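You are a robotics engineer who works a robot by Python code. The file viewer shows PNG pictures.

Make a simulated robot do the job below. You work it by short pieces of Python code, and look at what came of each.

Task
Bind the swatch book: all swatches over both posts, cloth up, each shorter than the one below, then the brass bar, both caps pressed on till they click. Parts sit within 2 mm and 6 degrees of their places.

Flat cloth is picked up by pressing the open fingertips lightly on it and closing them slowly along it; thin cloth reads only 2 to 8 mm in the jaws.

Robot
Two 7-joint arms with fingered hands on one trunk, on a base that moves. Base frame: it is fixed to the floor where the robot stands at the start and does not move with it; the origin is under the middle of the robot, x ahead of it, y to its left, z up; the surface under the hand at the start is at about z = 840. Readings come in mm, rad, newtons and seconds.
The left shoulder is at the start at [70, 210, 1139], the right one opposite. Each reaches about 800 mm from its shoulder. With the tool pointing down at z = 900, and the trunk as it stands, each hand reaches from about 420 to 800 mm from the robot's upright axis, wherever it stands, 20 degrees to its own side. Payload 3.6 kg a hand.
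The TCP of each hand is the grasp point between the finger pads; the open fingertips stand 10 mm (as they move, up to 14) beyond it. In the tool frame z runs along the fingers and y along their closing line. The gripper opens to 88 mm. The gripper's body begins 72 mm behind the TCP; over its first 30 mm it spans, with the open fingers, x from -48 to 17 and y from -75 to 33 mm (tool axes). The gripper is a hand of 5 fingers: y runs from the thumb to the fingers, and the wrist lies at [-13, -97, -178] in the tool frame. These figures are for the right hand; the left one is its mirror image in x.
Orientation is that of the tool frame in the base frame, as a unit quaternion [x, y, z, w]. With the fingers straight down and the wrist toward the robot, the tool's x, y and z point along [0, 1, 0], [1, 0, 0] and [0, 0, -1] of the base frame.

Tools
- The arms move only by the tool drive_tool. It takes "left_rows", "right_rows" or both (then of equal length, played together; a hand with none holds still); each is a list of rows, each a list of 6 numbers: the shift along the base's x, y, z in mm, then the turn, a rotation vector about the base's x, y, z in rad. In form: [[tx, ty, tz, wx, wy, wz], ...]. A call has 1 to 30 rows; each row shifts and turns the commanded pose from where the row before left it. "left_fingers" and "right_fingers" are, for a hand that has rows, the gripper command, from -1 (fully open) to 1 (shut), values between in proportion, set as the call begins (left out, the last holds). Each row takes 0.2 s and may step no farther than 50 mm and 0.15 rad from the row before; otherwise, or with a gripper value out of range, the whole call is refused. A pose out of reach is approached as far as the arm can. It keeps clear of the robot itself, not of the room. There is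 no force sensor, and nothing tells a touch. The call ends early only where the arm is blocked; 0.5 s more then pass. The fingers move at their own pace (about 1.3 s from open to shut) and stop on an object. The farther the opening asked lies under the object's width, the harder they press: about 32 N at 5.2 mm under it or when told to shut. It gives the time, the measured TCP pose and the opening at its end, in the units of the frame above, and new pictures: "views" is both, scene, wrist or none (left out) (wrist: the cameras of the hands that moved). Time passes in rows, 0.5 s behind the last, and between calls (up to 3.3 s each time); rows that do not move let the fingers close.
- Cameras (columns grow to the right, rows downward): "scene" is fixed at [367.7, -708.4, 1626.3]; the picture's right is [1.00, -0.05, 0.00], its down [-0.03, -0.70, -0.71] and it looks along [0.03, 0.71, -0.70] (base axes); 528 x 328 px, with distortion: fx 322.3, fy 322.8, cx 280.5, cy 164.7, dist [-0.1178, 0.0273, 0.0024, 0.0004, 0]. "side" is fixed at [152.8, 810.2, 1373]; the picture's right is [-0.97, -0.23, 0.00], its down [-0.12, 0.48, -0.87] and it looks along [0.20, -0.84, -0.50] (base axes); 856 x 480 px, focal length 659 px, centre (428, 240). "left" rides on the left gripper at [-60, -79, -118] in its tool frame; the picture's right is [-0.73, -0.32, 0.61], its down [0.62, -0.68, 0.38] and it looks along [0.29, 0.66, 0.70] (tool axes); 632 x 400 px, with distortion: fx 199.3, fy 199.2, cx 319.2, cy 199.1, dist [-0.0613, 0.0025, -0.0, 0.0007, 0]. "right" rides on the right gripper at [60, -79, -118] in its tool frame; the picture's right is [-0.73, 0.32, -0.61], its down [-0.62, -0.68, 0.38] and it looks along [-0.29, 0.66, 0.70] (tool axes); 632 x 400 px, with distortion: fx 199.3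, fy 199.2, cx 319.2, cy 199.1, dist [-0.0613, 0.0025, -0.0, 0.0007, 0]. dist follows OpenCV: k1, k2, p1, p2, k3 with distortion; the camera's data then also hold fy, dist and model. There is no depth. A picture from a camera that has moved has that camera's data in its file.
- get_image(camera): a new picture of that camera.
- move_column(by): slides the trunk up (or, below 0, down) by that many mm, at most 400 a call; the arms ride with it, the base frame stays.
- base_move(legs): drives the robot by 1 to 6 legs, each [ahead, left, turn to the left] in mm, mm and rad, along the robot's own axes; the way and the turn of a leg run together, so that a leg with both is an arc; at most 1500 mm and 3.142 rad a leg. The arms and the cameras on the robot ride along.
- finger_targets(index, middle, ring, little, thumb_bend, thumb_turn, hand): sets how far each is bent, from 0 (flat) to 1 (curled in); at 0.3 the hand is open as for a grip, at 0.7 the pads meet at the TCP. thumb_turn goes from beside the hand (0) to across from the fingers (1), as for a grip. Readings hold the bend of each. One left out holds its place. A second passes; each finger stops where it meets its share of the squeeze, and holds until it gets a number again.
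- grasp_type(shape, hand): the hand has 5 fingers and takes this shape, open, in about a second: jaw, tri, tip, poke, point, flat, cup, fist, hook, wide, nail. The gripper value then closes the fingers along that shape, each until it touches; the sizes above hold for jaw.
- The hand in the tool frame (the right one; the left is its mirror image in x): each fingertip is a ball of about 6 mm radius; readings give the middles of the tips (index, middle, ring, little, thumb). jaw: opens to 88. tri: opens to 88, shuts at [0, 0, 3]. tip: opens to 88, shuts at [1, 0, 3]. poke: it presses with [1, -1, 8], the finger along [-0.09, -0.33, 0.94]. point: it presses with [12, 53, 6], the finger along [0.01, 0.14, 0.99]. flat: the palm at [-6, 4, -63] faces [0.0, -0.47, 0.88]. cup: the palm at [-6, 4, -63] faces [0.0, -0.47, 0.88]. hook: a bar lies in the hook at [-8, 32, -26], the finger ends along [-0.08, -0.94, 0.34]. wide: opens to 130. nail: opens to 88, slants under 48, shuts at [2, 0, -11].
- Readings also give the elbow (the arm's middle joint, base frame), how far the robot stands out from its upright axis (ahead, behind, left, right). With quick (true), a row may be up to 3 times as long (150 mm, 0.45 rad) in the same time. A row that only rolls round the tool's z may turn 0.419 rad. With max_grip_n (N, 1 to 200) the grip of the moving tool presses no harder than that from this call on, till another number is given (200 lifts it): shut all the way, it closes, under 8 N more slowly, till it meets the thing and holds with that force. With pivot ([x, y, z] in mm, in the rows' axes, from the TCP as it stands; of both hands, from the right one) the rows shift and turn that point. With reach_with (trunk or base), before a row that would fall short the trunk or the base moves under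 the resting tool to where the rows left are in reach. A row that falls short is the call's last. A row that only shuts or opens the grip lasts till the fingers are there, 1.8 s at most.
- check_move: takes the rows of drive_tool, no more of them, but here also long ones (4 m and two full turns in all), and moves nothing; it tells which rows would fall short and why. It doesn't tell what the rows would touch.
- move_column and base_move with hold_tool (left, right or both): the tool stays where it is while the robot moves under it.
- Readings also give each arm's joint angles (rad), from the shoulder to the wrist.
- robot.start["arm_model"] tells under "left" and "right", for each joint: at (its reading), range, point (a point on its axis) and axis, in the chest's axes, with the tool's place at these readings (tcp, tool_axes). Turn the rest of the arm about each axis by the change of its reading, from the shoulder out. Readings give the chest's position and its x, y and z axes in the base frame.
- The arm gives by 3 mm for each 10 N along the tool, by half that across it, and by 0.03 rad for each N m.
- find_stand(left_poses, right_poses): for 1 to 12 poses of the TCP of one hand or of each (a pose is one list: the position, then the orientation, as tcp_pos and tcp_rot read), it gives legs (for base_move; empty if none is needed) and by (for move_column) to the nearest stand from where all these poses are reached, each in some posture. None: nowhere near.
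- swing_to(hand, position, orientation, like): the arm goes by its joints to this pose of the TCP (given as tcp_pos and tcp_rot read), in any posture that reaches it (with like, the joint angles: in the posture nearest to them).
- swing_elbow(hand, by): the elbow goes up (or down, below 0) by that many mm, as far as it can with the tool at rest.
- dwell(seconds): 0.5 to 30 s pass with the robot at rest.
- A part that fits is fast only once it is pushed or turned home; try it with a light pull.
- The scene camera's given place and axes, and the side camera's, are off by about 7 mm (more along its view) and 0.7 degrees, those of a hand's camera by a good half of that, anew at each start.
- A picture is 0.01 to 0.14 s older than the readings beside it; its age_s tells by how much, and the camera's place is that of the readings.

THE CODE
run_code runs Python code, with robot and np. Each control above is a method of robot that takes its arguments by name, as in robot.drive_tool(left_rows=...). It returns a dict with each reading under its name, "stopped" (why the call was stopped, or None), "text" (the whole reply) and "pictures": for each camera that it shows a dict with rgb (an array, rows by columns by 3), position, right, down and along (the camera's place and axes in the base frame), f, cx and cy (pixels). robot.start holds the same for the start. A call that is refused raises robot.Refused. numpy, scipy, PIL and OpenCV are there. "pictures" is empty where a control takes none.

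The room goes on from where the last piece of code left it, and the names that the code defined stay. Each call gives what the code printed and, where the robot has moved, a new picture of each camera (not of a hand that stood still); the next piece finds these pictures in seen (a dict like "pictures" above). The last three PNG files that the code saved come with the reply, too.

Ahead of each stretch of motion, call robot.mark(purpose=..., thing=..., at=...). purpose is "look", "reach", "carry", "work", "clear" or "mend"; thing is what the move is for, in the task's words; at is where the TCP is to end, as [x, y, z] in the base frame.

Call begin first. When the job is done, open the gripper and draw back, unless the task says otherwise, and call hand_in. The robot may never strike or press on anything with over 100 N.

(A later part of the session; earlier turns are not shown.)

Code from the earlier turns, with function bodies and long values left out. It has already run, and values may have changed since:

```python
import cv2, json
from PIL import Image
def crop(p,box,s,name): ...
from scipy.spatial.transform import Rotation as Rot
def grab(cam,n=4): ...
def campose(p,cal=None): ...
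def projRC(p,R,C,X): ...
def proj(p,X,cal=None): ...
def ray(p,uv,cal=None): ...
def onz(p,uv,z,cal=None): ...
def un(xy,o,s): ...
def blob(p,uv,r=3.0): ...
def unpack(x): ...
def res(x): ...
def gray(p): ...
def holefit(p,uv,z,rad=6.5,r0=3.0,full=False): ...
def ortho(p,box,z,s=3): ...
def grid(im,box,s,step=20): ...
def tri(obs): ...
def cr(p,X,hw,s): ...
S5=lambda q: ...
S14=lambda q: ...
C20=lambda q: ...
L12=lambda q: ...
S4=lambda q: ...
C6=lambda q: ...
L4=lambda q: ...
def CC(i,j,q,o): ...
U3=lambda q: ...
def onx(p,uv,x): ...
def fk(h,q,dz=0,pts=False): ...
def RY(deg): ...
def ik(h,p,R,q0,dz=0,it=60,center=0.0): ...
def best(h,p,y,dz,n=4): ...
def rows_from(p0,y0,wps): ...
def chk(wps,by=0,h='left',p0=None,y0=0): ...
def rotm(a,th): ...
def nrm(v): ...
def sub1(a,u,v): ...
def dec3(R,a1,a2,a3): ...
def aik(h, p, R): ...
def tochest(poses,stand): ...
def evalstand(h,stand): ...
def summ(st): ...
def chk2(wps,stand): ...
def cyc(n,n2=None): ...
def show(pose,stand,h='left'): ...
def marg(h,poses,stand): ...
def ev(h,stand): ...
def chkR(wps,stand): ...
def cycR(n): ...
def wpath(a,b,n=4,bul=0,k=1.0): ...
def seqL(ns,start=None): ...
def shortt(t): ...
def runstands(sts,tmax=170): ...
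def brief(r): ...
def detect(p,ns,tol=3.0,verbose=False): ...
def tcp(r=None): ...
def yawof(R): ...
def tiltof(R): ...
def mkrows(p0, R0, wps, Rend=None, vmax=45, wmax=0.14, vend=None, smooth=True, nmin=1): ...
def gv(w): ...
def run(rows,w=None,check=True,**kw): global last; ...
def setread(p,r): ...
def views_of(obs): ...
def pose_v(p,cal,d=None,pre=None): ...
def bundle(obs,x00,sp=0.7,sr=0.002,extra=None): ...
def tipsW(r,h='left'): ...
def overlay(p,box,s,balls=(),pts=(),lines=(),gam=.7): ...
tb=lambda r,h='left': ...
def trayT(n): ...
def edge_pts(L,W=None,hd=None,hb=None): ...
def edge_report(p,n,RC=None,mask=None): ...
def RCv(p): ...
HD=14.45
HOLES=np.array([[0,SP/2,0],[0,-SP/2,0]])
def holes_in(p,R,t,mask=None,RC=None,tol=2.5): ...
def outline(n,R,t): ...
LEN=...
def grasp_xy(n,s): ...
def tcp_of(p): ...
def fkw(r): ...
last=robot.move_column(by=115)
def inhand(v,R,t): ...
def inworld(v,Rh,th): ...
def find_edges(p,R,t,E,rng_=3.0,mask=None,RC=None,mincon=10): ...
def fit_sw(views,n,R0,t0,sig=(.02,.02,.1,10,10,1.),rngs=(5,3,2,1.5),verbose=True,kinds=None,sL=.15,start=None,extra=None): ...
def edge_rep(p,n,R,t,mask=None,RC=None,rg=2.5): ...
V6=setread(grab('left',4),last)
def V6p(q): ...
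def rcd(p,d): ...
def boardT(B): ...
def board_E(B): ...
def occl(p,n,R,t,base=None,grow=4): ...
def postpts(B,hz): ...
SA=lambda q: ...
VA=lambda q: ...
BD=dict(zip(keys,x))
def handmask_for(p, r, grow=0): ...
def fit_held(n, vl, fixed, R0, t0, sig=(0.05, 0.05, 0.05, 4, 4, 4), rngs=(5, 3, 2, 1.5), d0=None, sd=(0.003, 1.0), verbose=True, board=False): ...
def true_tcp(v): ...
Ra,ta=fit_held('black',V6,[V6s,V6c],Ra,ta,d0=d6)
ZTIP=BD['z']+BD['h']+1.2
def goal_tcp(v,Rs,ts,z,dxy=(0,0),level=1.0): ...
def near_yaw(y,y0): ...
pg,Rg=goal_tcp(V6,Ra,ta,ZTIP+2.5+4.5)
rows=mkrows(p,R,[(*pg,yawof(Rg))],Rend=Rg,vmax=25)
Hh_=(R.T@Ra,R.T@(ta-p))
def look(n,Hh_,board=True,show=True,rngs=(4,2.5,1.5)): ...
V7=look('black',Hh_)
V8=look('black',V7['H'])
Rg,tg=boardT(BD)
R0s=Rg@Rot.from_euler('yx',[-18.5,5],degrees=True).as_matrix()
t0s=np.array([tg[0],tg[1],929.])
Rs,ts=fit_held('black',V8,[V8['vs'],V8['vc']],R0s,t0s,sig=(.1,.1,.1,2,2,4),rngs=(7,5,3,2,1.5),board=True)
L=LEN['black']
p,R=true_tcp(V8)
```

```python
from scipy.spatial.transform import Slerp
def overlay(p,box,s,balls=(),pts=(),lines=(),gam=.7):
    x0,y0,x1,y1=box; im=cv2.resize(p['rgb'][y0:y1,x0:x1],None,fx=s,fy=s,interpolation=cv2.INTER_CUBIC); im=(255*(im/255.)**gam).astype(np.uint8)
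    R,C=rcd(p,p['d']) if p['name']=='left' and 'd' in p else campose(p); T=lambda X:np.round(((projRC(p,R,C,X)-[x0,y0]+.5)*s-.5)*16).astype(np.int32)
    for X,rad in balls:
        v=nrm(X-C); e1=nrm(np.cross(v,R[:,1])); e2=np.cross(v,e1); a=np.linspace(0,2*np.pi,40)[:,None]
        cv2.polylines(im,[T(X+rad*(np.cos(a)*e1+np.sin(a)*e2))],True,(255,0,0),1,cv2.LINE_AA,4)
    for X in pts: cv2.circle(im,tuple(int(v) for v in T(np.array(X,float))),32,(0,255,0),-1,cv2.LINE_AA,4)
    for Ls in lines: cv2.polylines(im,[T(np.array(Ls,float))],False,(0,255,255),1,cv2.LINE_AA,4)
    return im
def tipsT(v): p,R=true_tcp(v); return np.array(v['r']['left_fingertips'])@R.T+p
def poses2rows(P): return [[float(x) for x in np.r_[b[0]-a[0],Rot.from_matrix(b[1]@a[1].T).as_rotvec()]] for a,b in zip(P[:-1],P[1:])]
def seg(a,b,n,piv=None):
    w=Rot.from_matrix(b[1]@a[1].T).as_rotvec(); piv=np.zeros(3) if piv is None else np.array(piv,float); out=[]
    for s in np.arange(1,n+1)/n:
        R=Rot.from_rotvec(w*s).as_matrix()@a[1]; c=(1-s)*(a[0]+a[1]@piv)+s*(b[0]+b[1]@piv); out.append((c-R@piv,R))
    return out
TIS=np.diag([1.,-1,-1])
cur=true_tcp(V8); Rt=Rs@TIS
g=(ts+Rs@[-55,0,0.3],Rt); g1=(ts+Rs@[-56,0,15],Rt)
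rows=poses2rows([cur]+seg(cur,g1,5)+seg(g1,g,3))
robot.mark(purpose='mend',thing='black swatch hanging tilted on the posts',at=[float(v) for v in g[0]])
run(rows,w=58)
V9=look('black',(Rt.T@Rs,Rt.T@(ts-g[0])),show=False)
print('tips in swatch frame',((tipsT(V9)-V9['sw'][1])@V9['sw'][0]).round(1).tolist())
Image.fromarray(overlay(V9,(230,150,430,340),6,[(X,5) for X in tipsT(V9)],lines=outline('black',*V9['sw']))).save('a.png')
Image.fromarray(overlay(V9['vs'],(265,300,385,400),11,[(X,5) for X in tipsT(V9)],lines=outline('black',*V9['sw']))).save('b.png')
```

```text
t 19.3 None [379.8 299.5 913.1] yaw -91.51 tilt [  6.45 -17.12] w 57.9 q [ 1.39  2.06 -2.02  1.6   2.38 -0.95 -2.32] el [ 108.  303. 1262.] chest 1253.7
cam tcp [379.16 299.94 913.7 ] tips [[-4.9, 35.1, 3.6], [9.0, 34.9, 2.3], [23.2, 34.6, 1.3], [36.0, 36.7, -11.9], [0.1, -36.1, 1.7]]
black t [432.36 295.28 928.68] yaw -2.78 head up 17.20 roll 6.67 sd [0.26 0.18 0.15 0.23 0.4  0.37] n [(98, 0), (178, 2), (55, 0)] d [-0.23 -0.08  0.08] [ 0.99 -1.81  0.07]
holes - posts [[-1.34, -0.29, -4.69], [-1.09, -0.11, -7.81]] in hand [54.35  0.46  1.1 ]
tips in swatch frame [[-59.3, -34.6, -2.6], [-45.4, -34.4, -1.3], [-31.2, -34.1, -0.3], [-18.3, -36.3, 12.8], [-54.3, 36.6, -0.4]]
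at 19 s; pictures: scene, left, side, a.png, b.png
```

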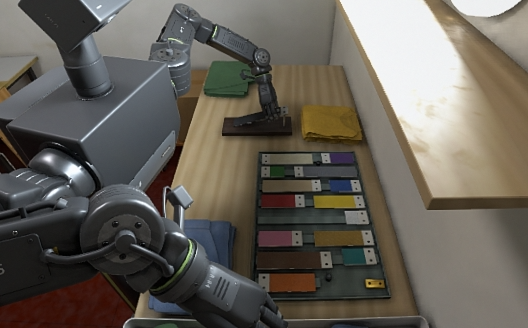

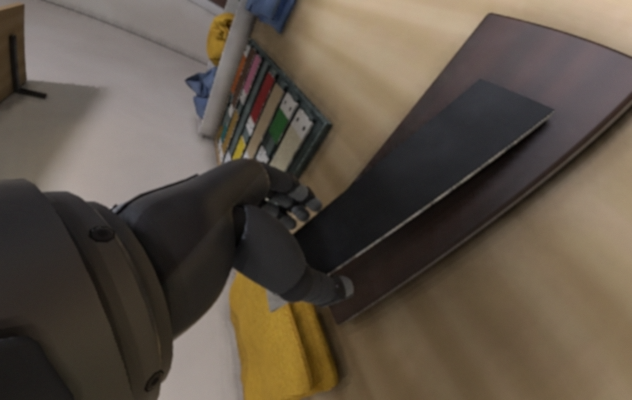

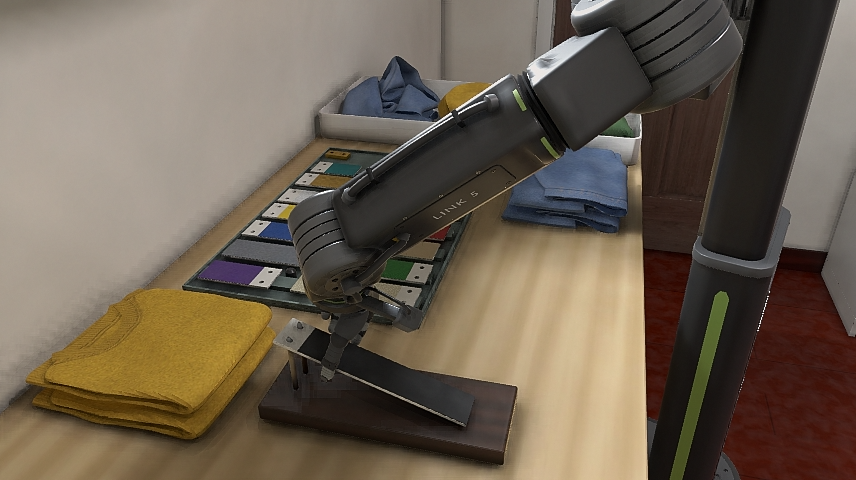

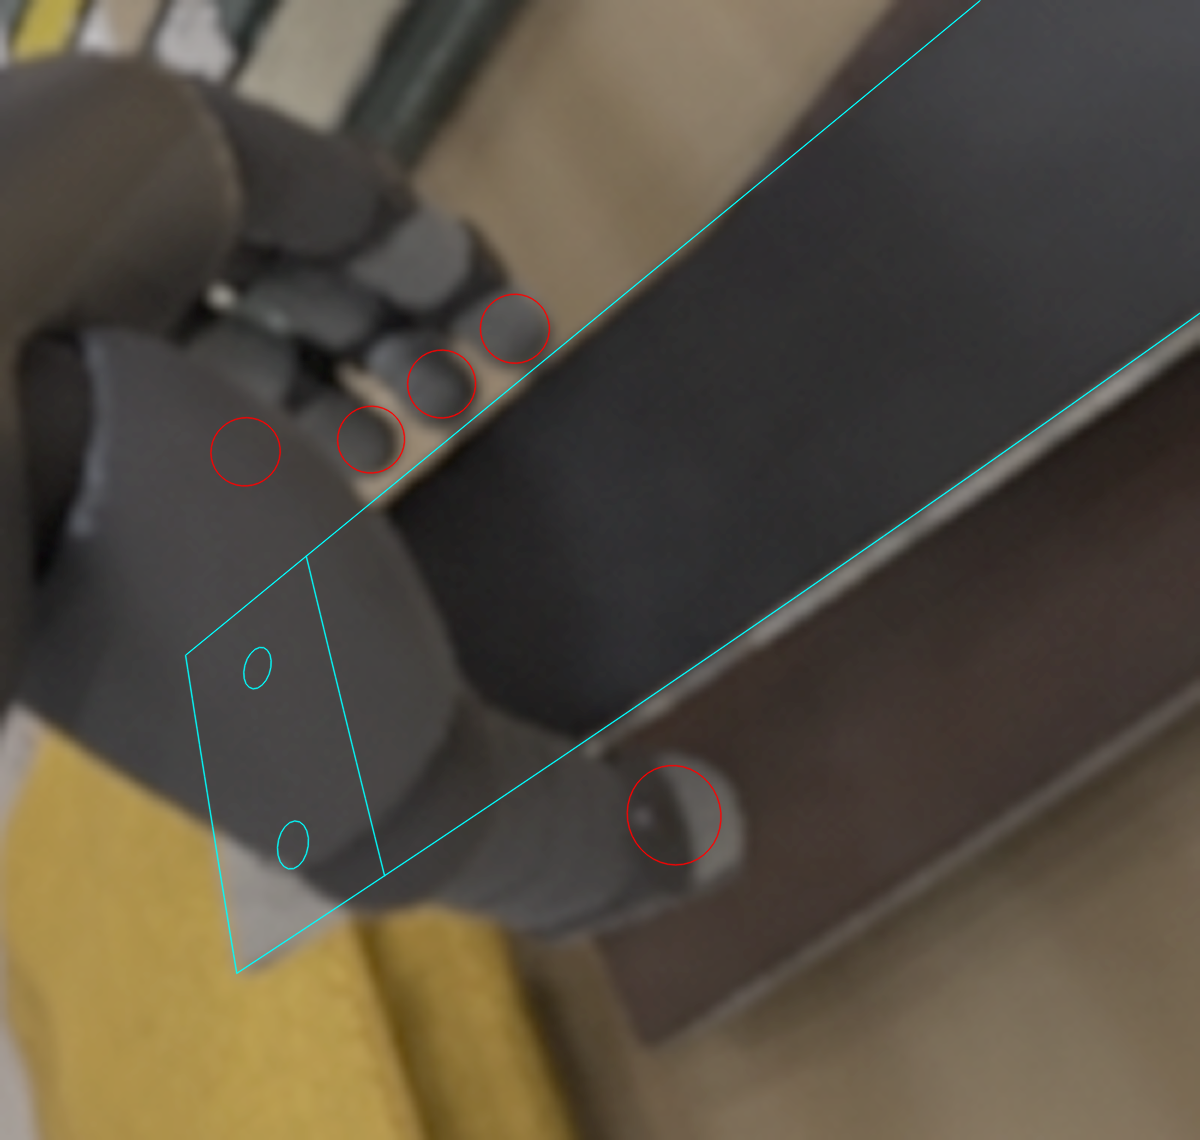

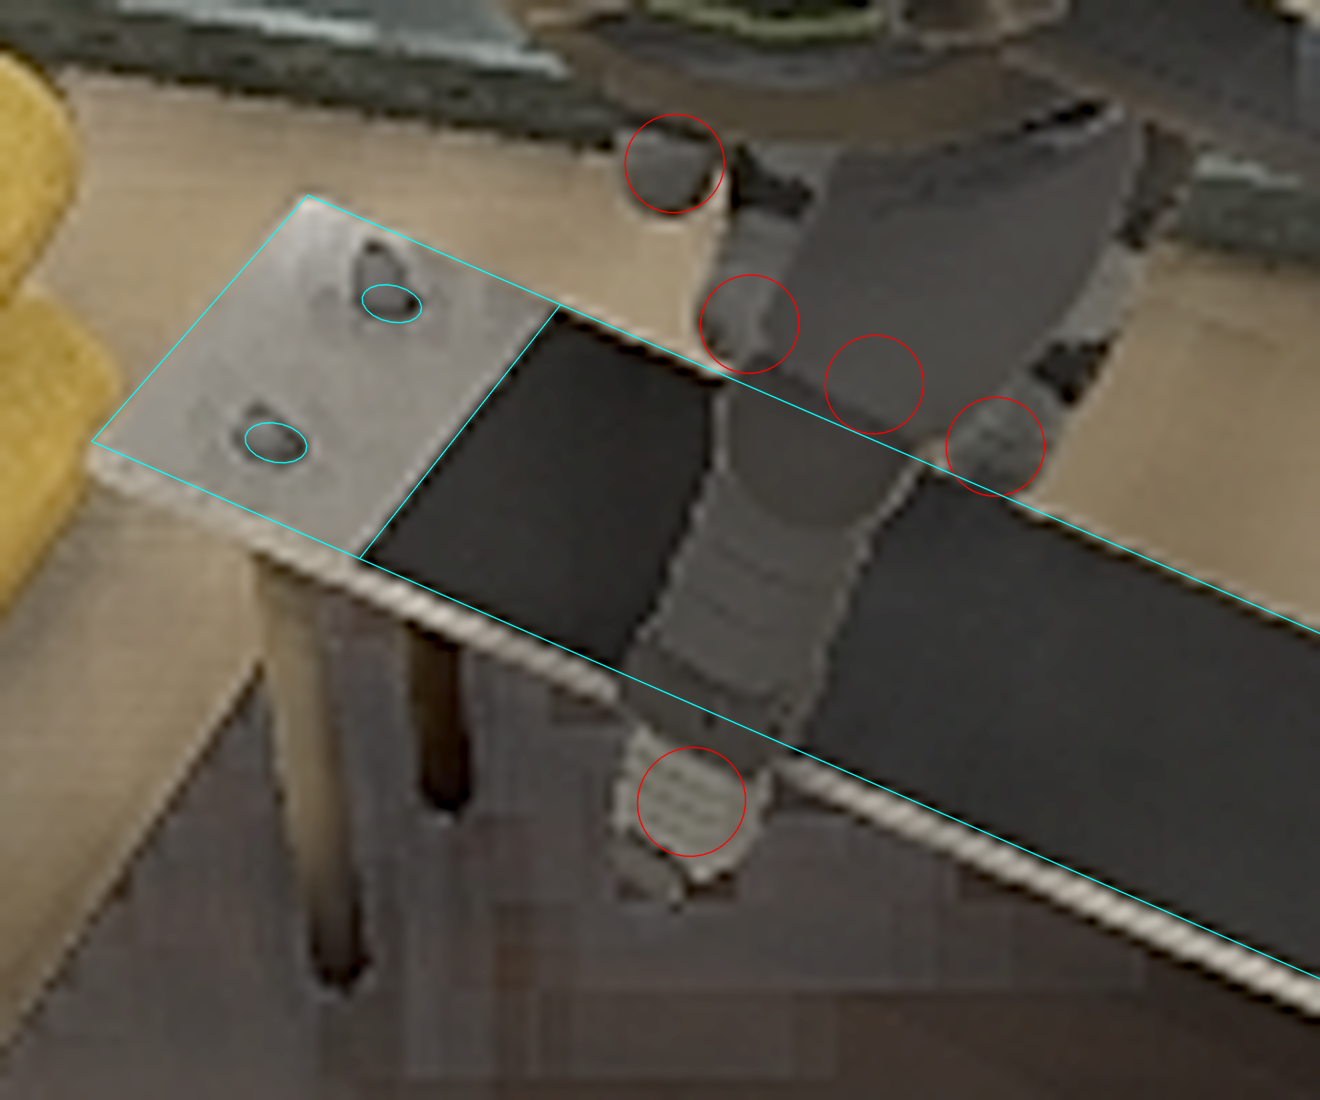

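```python
Rs,ts=V9['sw']
run([[*map(float,Rs@[0,-0.4,-1.6]),0,0,0]],check=False)
run([[0,0,0,0,0,0]],w=35,max_grip_n=30,check=False)
V10=look('black',(V9['H'][0],V9['H'][1]+[0,0,-1.6]),show=False)
print(last['left_bend'],'tips in swatch frame',((tipsT(V10)-V10['sw'][1])@V10['sw'][0]).round(1).tolist())
Image.fromarray(overlay(V10,(230,150,430,340),6,[(X,5) for X in tipsT(V10)],lines=outline('black',*V10['sw']))).save('a.png')
Image.fromarray(overlay(V10['vs'],(265,300,385,400),11,[(X,5) for X in tipsT(V10)],lines=outline('black',*V10['sw']))).save('b.png')
```

```text
t 19.9 None [379.6 298.9 911.5] yaw -91.63 tilt [  6.55 -17.13] w 57.9 q [ 1.39  2.05 -2.03  1.6   2.39 -0.94 -2.32] el [ 110.  301. 1263.] chest 1253.7
t 21.3 None [379.8 298.5 911.8] yaw -91.51 tilt [  6.91 -17.48] w 30.2 q [ 1.39  2.06 -2.02  1.6   2.38 -0.94 -2.32] el [ 107.  300. 1263.] chest 1253.6
cam tcp [380.22 300.66 911.24] tips [[-5.0, 20.3, 2.6], [8.3, 18.3, 3.3], [22.9, 25.2, -0.5], [37.4, 22.8, -9.7], [-1.7, -21.6, 2.0]]
black t [433.09 294.85 924.55] yaw -2.33 head up 17.14 roll 7.11 sd [0.8  0.32 0.46 0.45 0.75 0.63] n [(1, 0), (88, 1), (34, 0)] d [-0.04  0.02  0.03] [-0.41 -0.95  0.18]
holes - posts [[-0.75, -0.73, -8.71], [-0.22, -0.53, -12.04]] in hand [54.94  2.66  3.03]
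[0.57, 0.58, 0.53, 0.56, 0.55, 1.0] tips in swatch frame [[-60.1, -17.2, 0.2], [-46.8, -15.3, -0.5], [-32.2, -22.3, 3.4], [-17.7, -20.0, 12.6], [-56.5, 24.7, 0.8]]
at 21 s; pictures: scene, left, side, a.png, b.png
```

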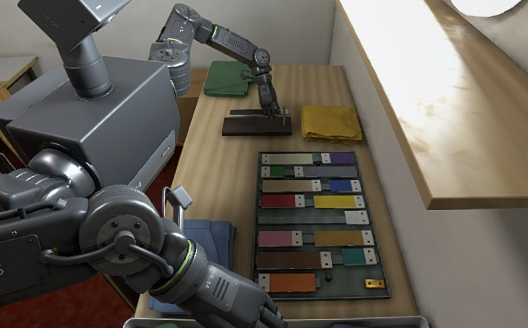

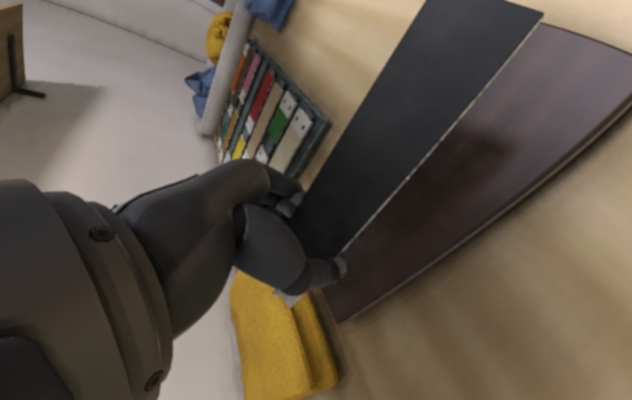

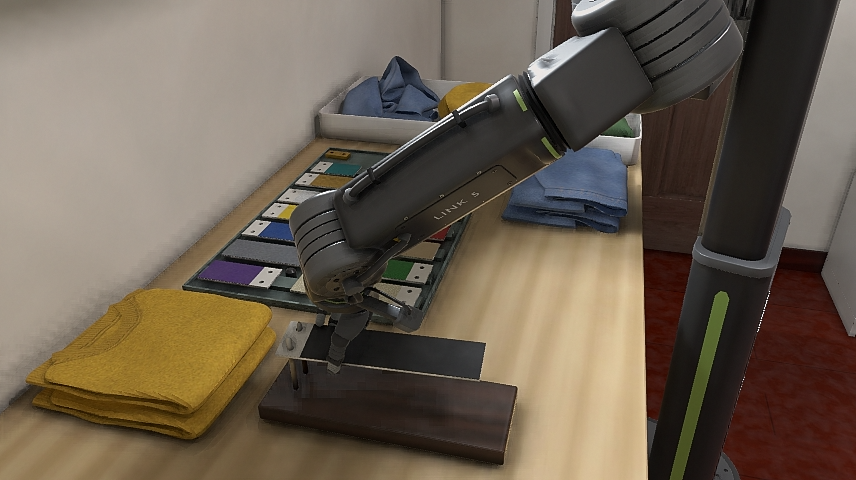

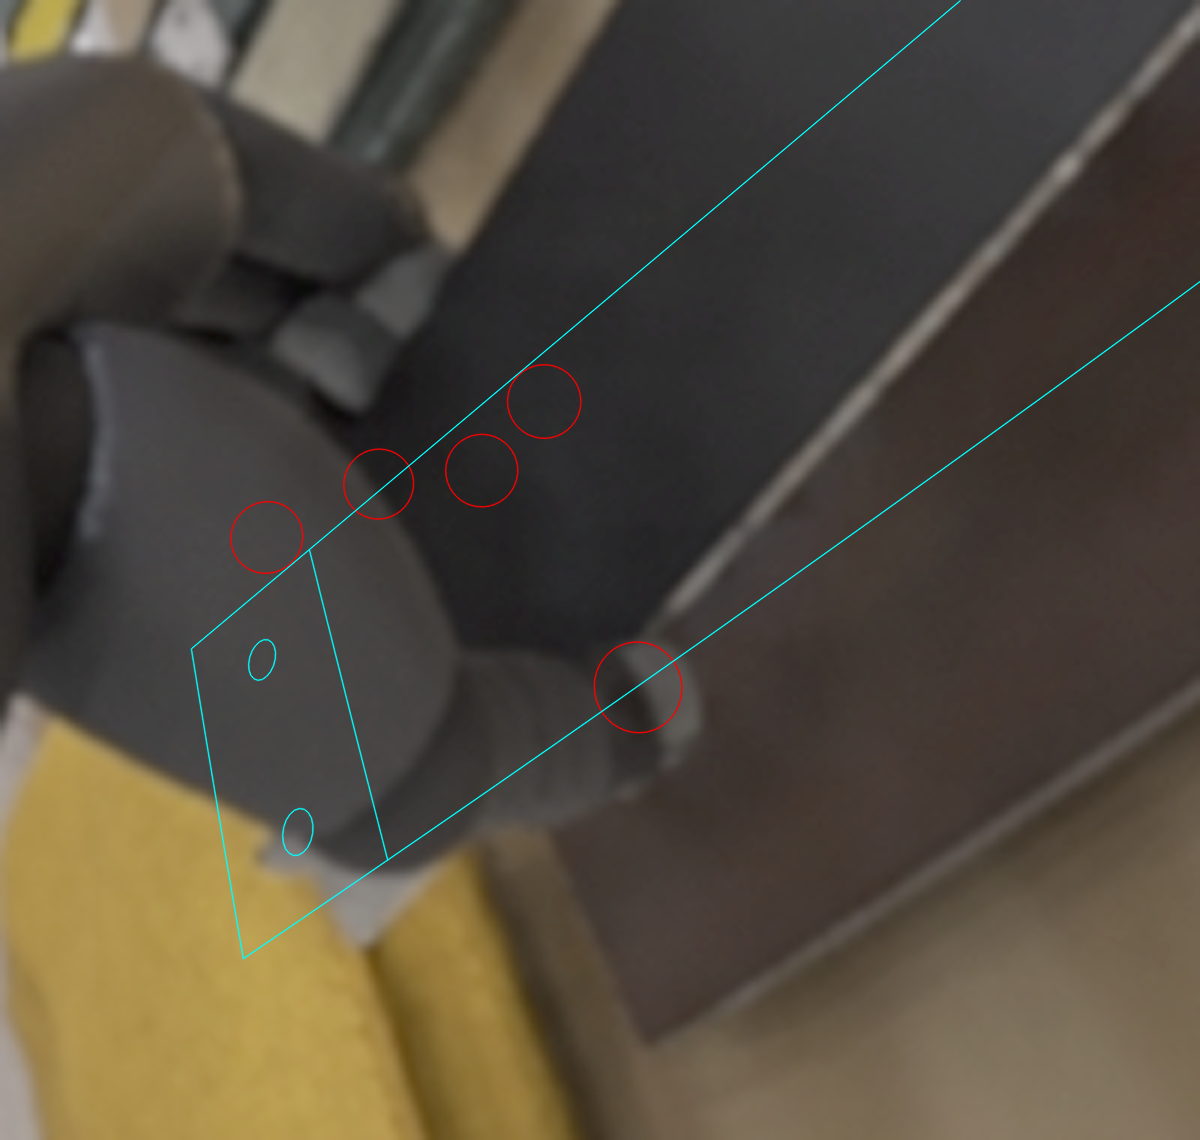

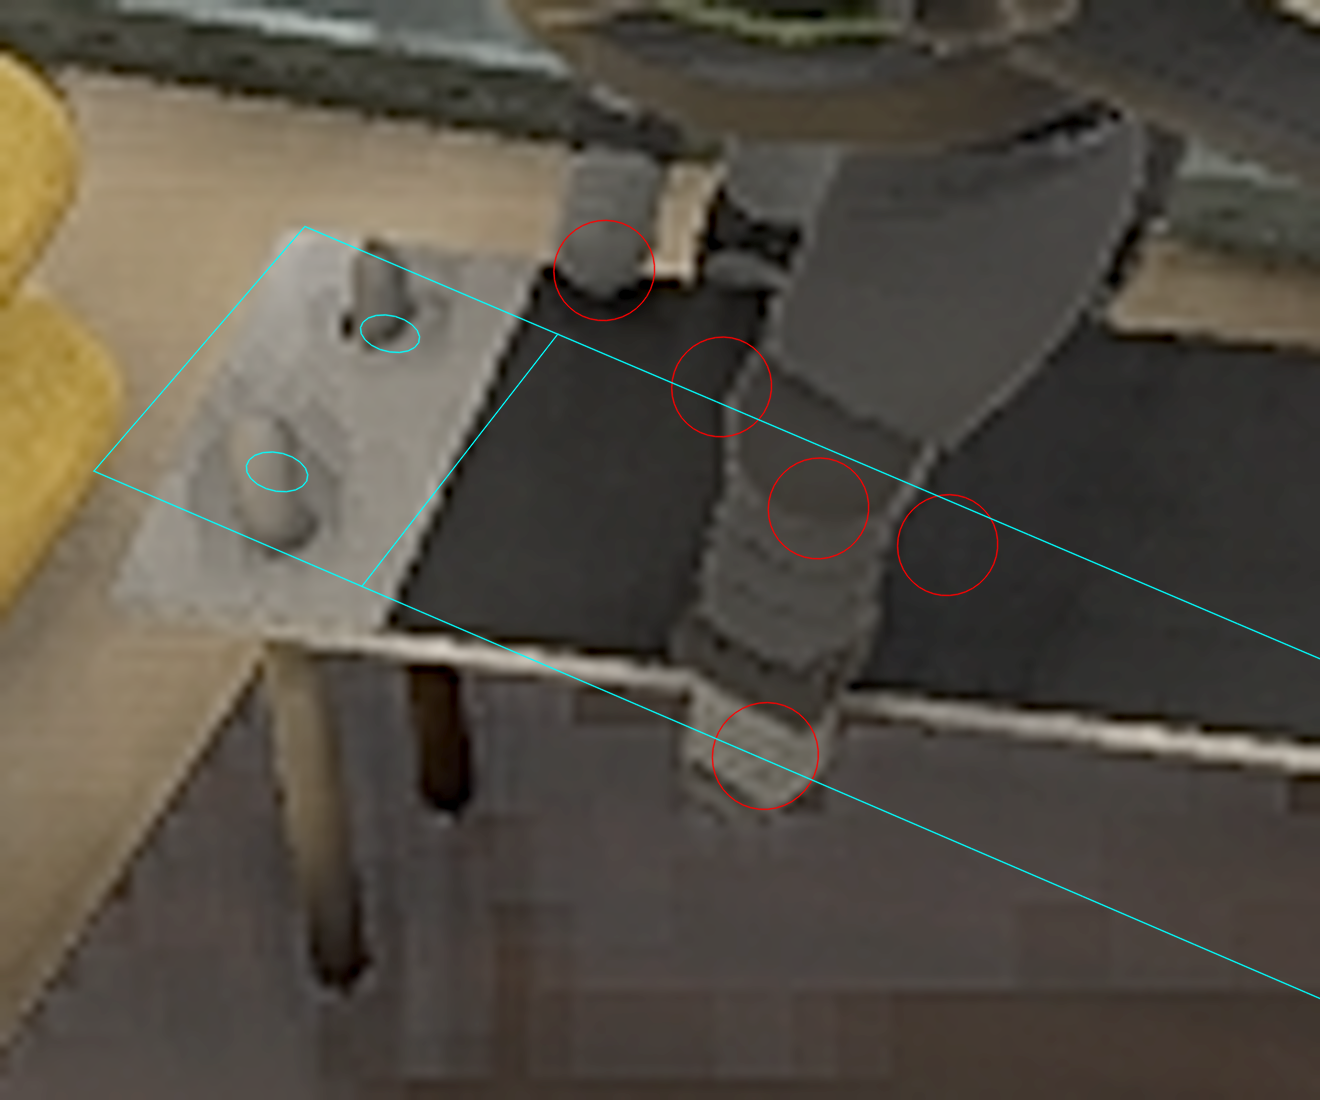

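```python
R0s=Rg@Rot.from_euler('yx',[2,-15],degrees=True).as_matrix(); t0s=np.array([432.8,295.3,921.])
Rs,ts=fit_held('black',V10,[V10['vs'],V10['vc']],R0s,t0s,sig=(.15,.15,.05,1,1,5),rngs=(9,7,5,3,2,1.5),board=True)
V10['sw']=(Rs,ts); p,R=true_tcp(V10); print(p); V10['H']=(R.T@Rs,R.T@(ts-p))
print((HOLES@Rs.T+ts-postpts(BD,BD['h']+1.2)).round(2))
print('tips in swatch frame',((tipsT(V10)-ts)@Rs).round(1).tolist())
Image.fromarray(overlay(V10,(230,0,560,340),4,[(X,5) for X in tipsT(V10)],lines=outline('black',Rs,ts))).save('a.png')
Image.fromarray(overlay(V10['vs'],(265,300,500,400),6,[(X,5) for X in tipsT(V10)],lines=outline('black',Rs,ts))).save('b.png')
Image.fromarray(overlay(V10['vc'],(215,85,305,140),15,[(X,5) for X in tipsT(V10)],lines=outline('black',Rs,ts))).save('c.png')
```

```text
black t [433.34 294.86 921.92] yaw 1.12 head up -0.96 roll -9.95 sd [0.32 0.14 0.17 0.18 0.37 0.34] n [(89, 0), (178, 1), (87, 0)] d [-0.24 -0.05  0.09] [ 0.62 -2.61  2.35]
[380.84 298.05 913.59]
[[ -0.82  -0.83 -15.34]
 [  0.35  -0.42 -10.69]]
tips in swatch frame [[-56.7, -12.4, -18.2], [-43.8, -11.8, -14.2], [-31.4, -21.1, -8.4], [-20.5, -23.0, 5.0], [-52.7, 27.1, -4.3]]
at 21 s; pictures: a.png, b.png, c.png
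```

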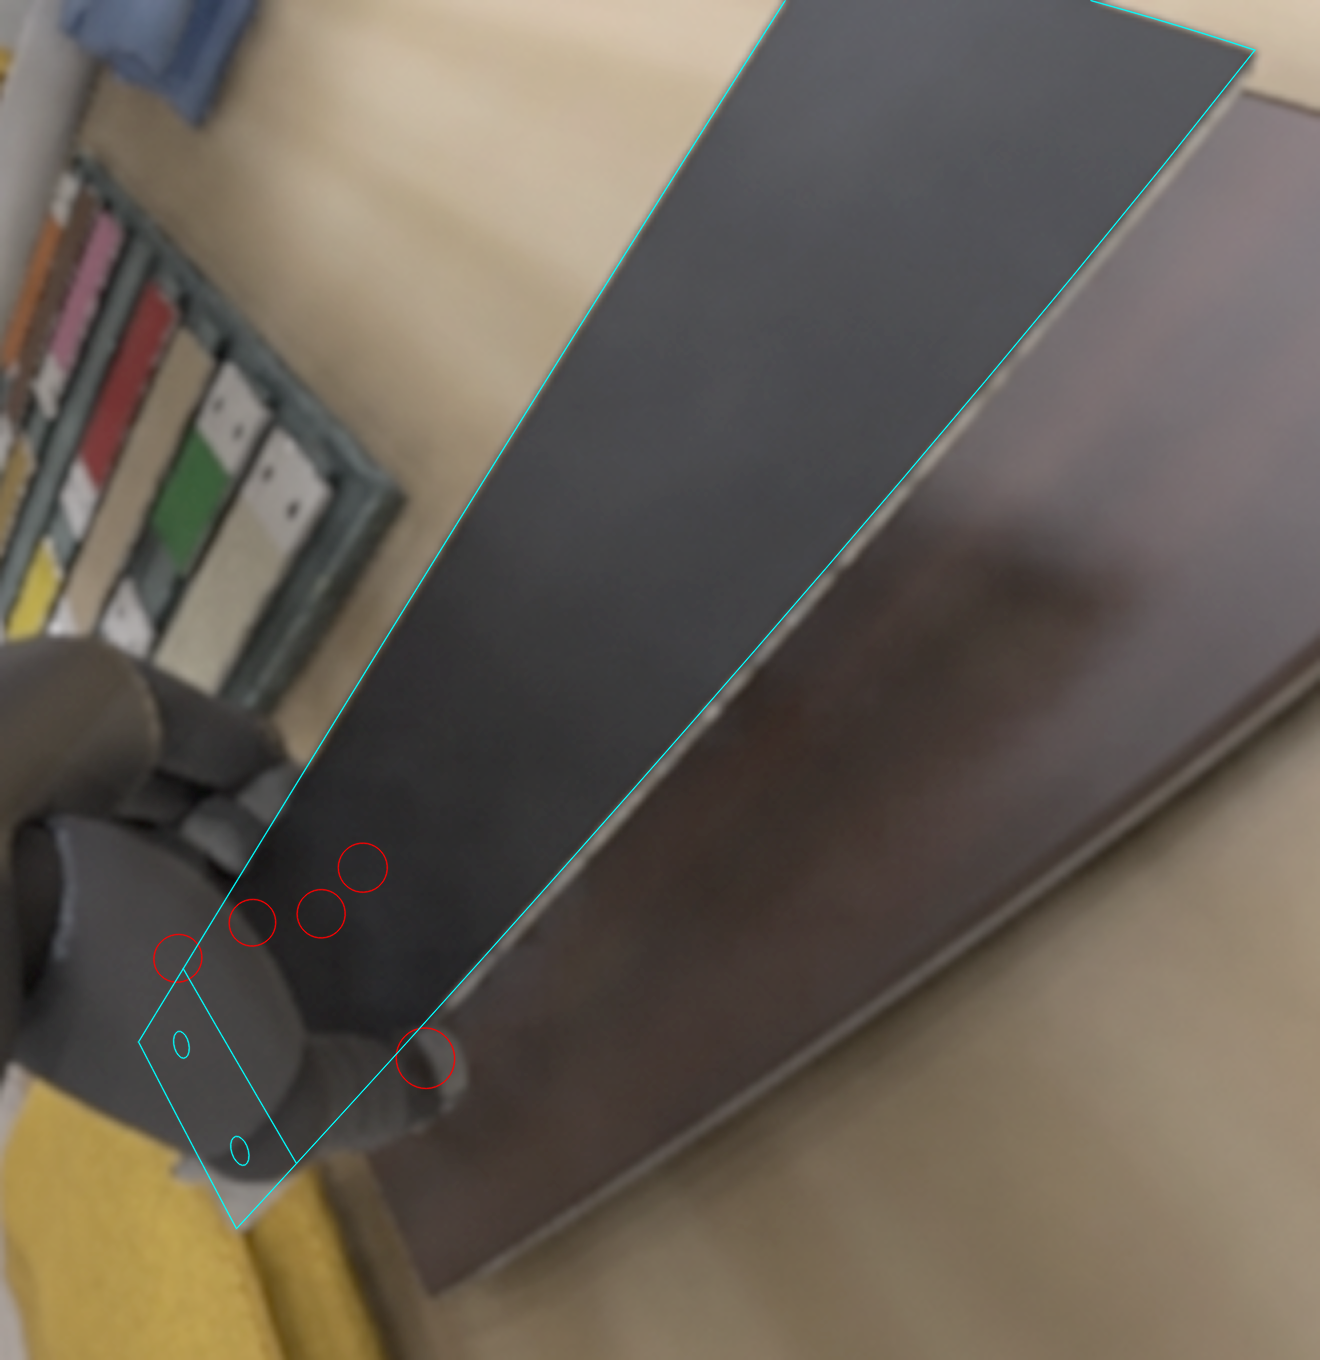

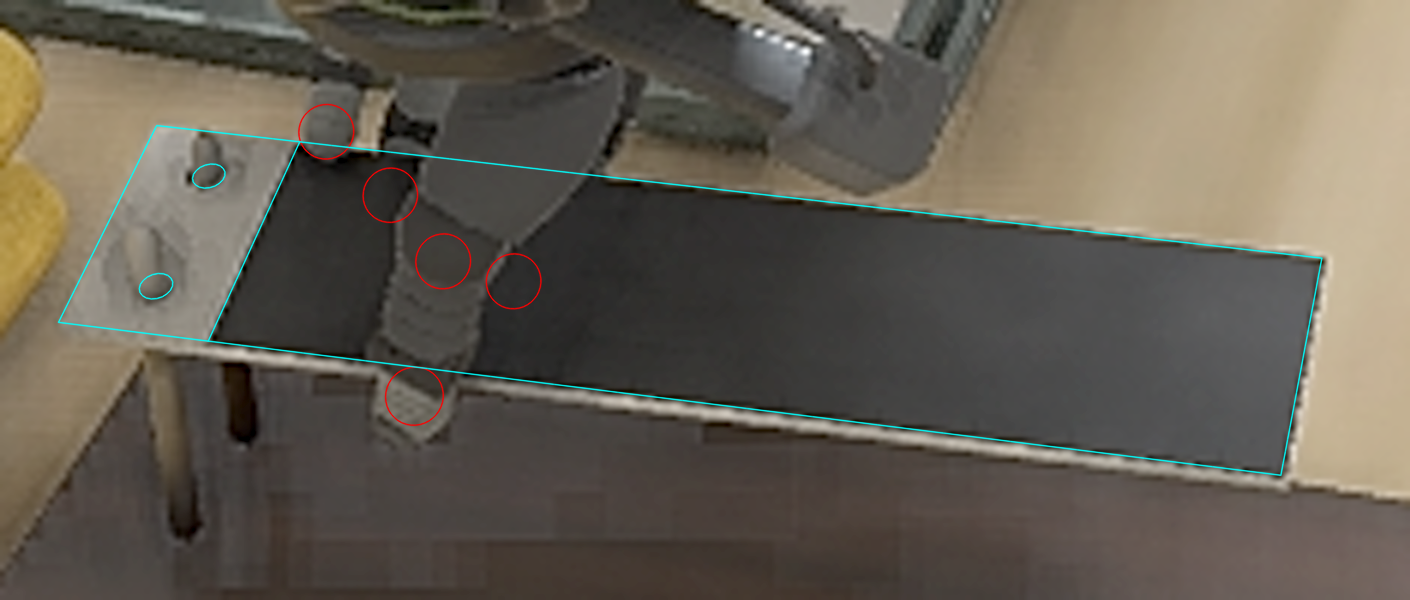

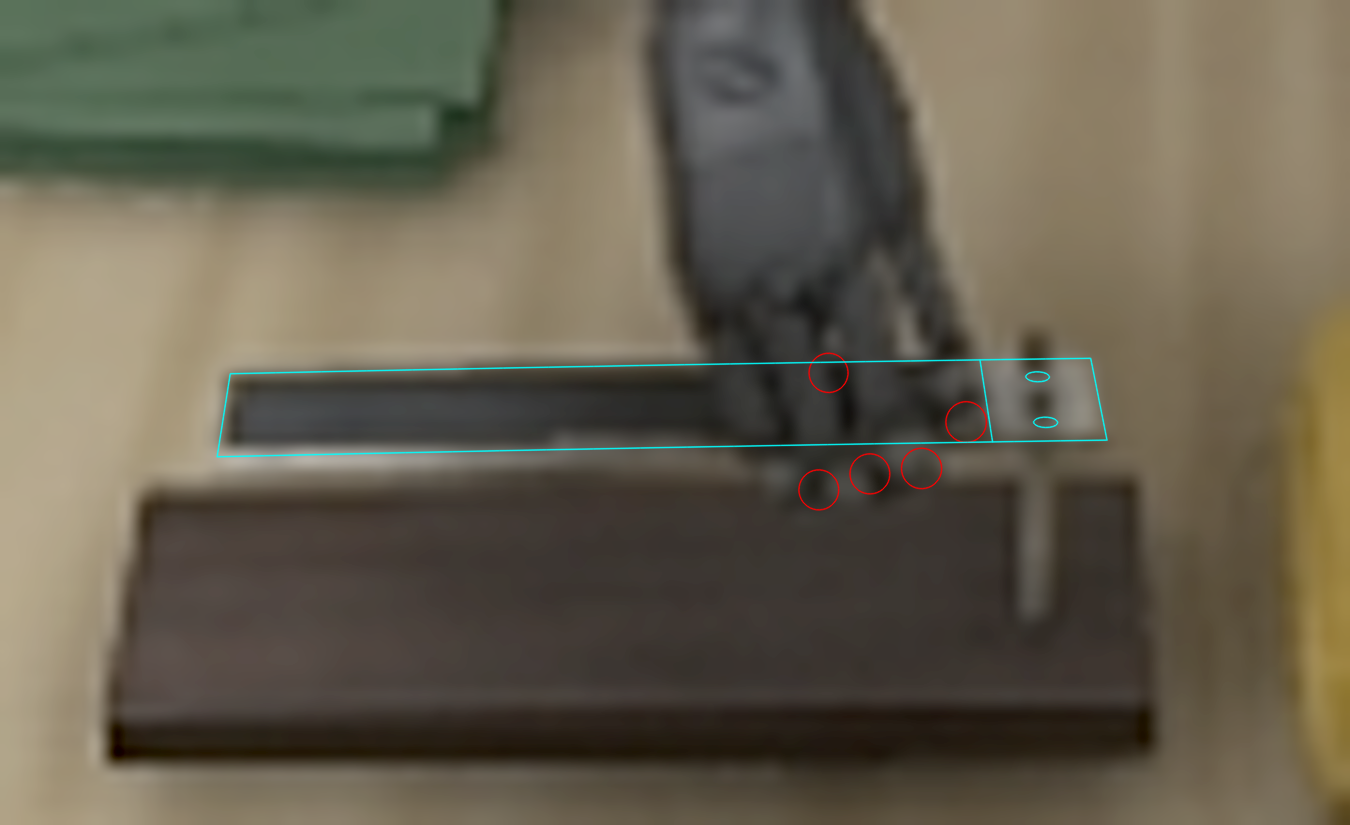

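```python
cur=true_tcp(V10); Rh,th=V10['H']
def tcp_for(Rs,ts,H): R=Rs@H[0].T; return ts-R@H[1],R
Rl=Rg@Rot.from_euler('x',-2,degrees=True).as_matrix()
a=tcp_for(Rl,np.array([433.0,295.3,912]),V10['H']); b=tcp_for(Rl,np.array([433.0,295.3,888]),V10['H'])
print((np.array(last['left_fingertips'])@b[1].T+b[0]).round(1))
rows=poses2rows([cur]+seg(cur,a,5,th)+seg(a,b,5))
run(rows)
V11=look('black',V10['H'],show=False,rngs=(7,5,3,2,1.5))
print('tips',tipsT(V11).round(1).tolist())
Image.fromarray(overlay(V11['vs'],(255,300,520,440),5,[(X,5) for X in tipsT(V11)],lines=outline('black',*V11['sw']))).save('b.png')
```

```text
[[376.  283.5 870.3]
 [388.9 283.9 874.2]
 [401.2 274.6 880.3]
 [412.  272.9 893.8]
 [380.9 323.4 882.7]]
t 23.8 None [378.2 303.1 879.4] yaw -95.15 tilt [ 13.37 -18.62] w 34.8 q [ 1.36  2.01 -2.1   1.63  2.29 -0.77 -2.32] el [ 124.  303. 1264.] chest 1254.3
cam tcp [378.03 302.35 879.48] tips [[-4.0, 23.1, 2.8], [9.3, 23.8, 3.9], [23.1, 26.5, -0.4], [36.6, 24.0, -10.3], [0.4, -24.6, 3.3]]
black t [433.2  294.49 887.  ] yaw -3.33 head up -1.86 roll -3.74 sd [0.33 0.15 0.16 0.21 0.4  0.37] n [(82, 0), (179, 1), (92, 0)] d [ 0.11 -0.54 -0.14] [ 1.41 -1.   -1.82]
holes - posts [[0.09, -1.04, -48.81], [-0.83, -0.95, -47.05]] in hand [54.49  1.49  7.28]
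tips [[375.4, 280.2, 867.9], [388.3, 278.1, 870.7], [399.8, 272.7, 878.1], [409.5, 271.1, 891.9], [382.1, 325.8, 881.1]]
at 24 s; pictures: scene, left, side, b.png
```

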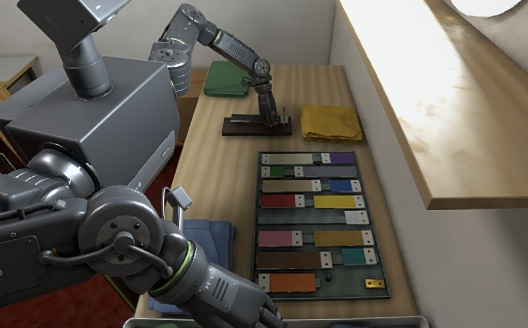

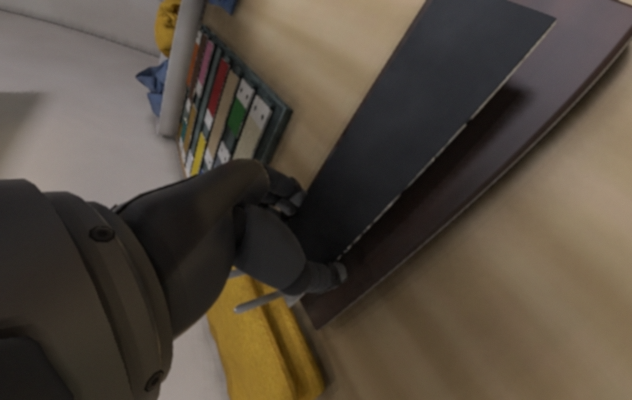

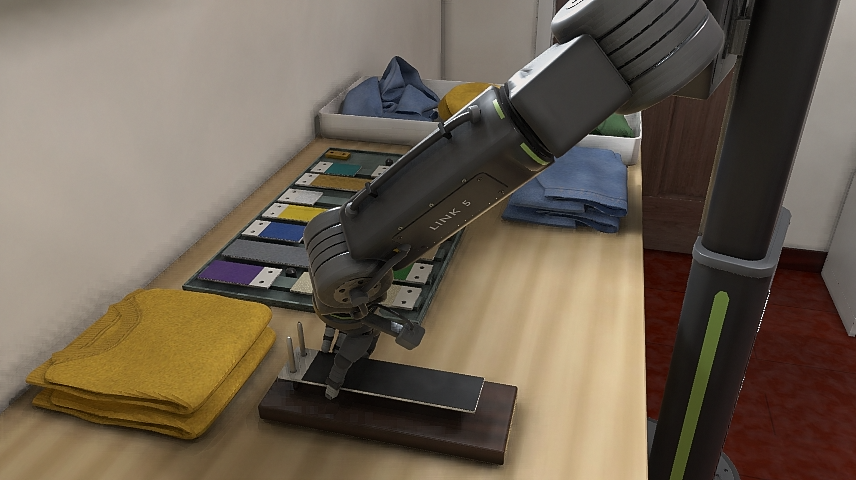

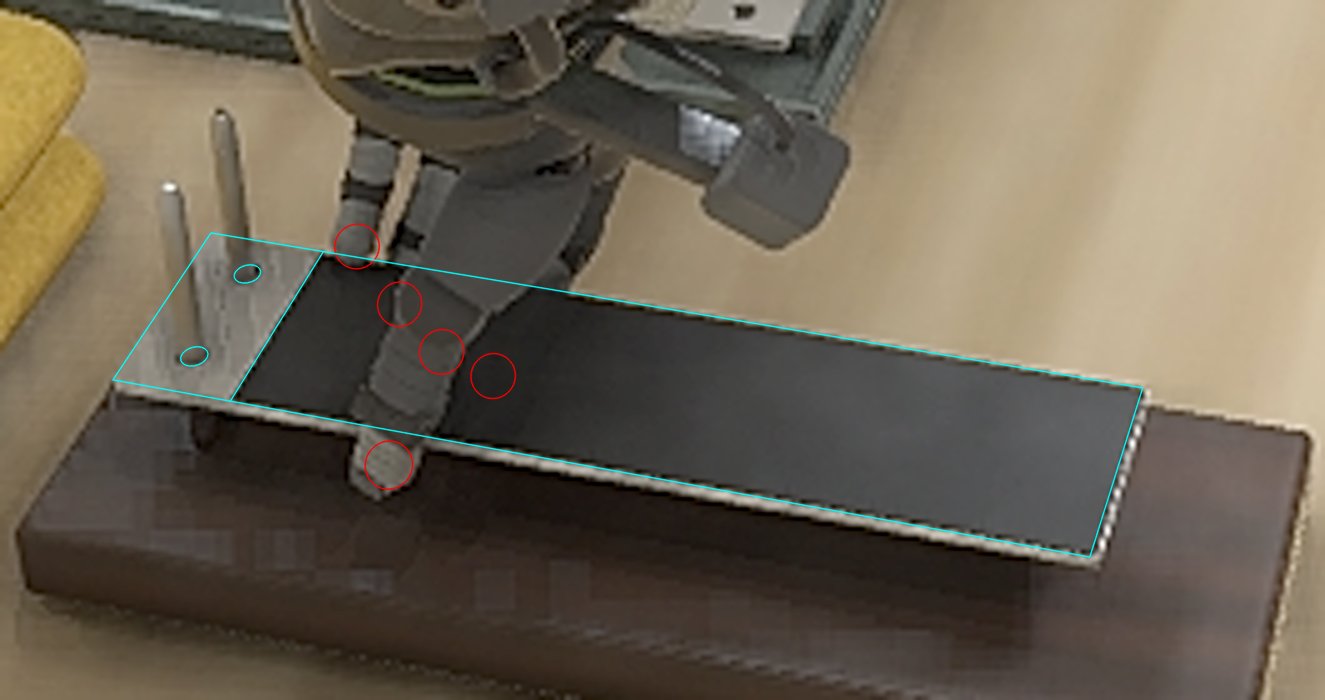

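```python
robot.mark(purpose='clear',thing='black swatch',at=[378,300,884])
run([[0,-1,3,0,0,0],[0,0,1,0,0,0],[0,0,0,0,0,0]],w=70,check=False)
V12=setread(grab('left',3),last); V12s=grab('side',4); V12c=grab('scene',5)
Rs,ts=fit_held('black',V12,[V12s,V12c],Rg,np.array([433,295.3,865.]),sig=(.01,.01,.05,2,2,3),rngs=(6,4,3,2,1.5),board=True)
Image.fromarray(overlay(V12s,(255,300,520,440),5,lines=outline('black',Rs,ts))).save('b.png')
```

```text
t 24.9 None [378.6 301.9 881.6] yaw -95.26 tilt [ 13.48 -18.41] w 67.1 q [ 1.35  2.01 -2.08  1.64  2.27 -0.78 -2.31] el [ 123.  302. 1262.] chest 1253.5
black t [433.15 295.75 867.84] yaw -2.72 head up -0.36 roll -1.13 sd [0.35 0.2  0.2  0.21 0.43 0.37] n [(44, 0), (176, 1), (66, 0)] d [-0.19  0.12 -0.07] [2.64 0.26 2.53]
at 25 s; pictures: scene, left, side, b.png
```

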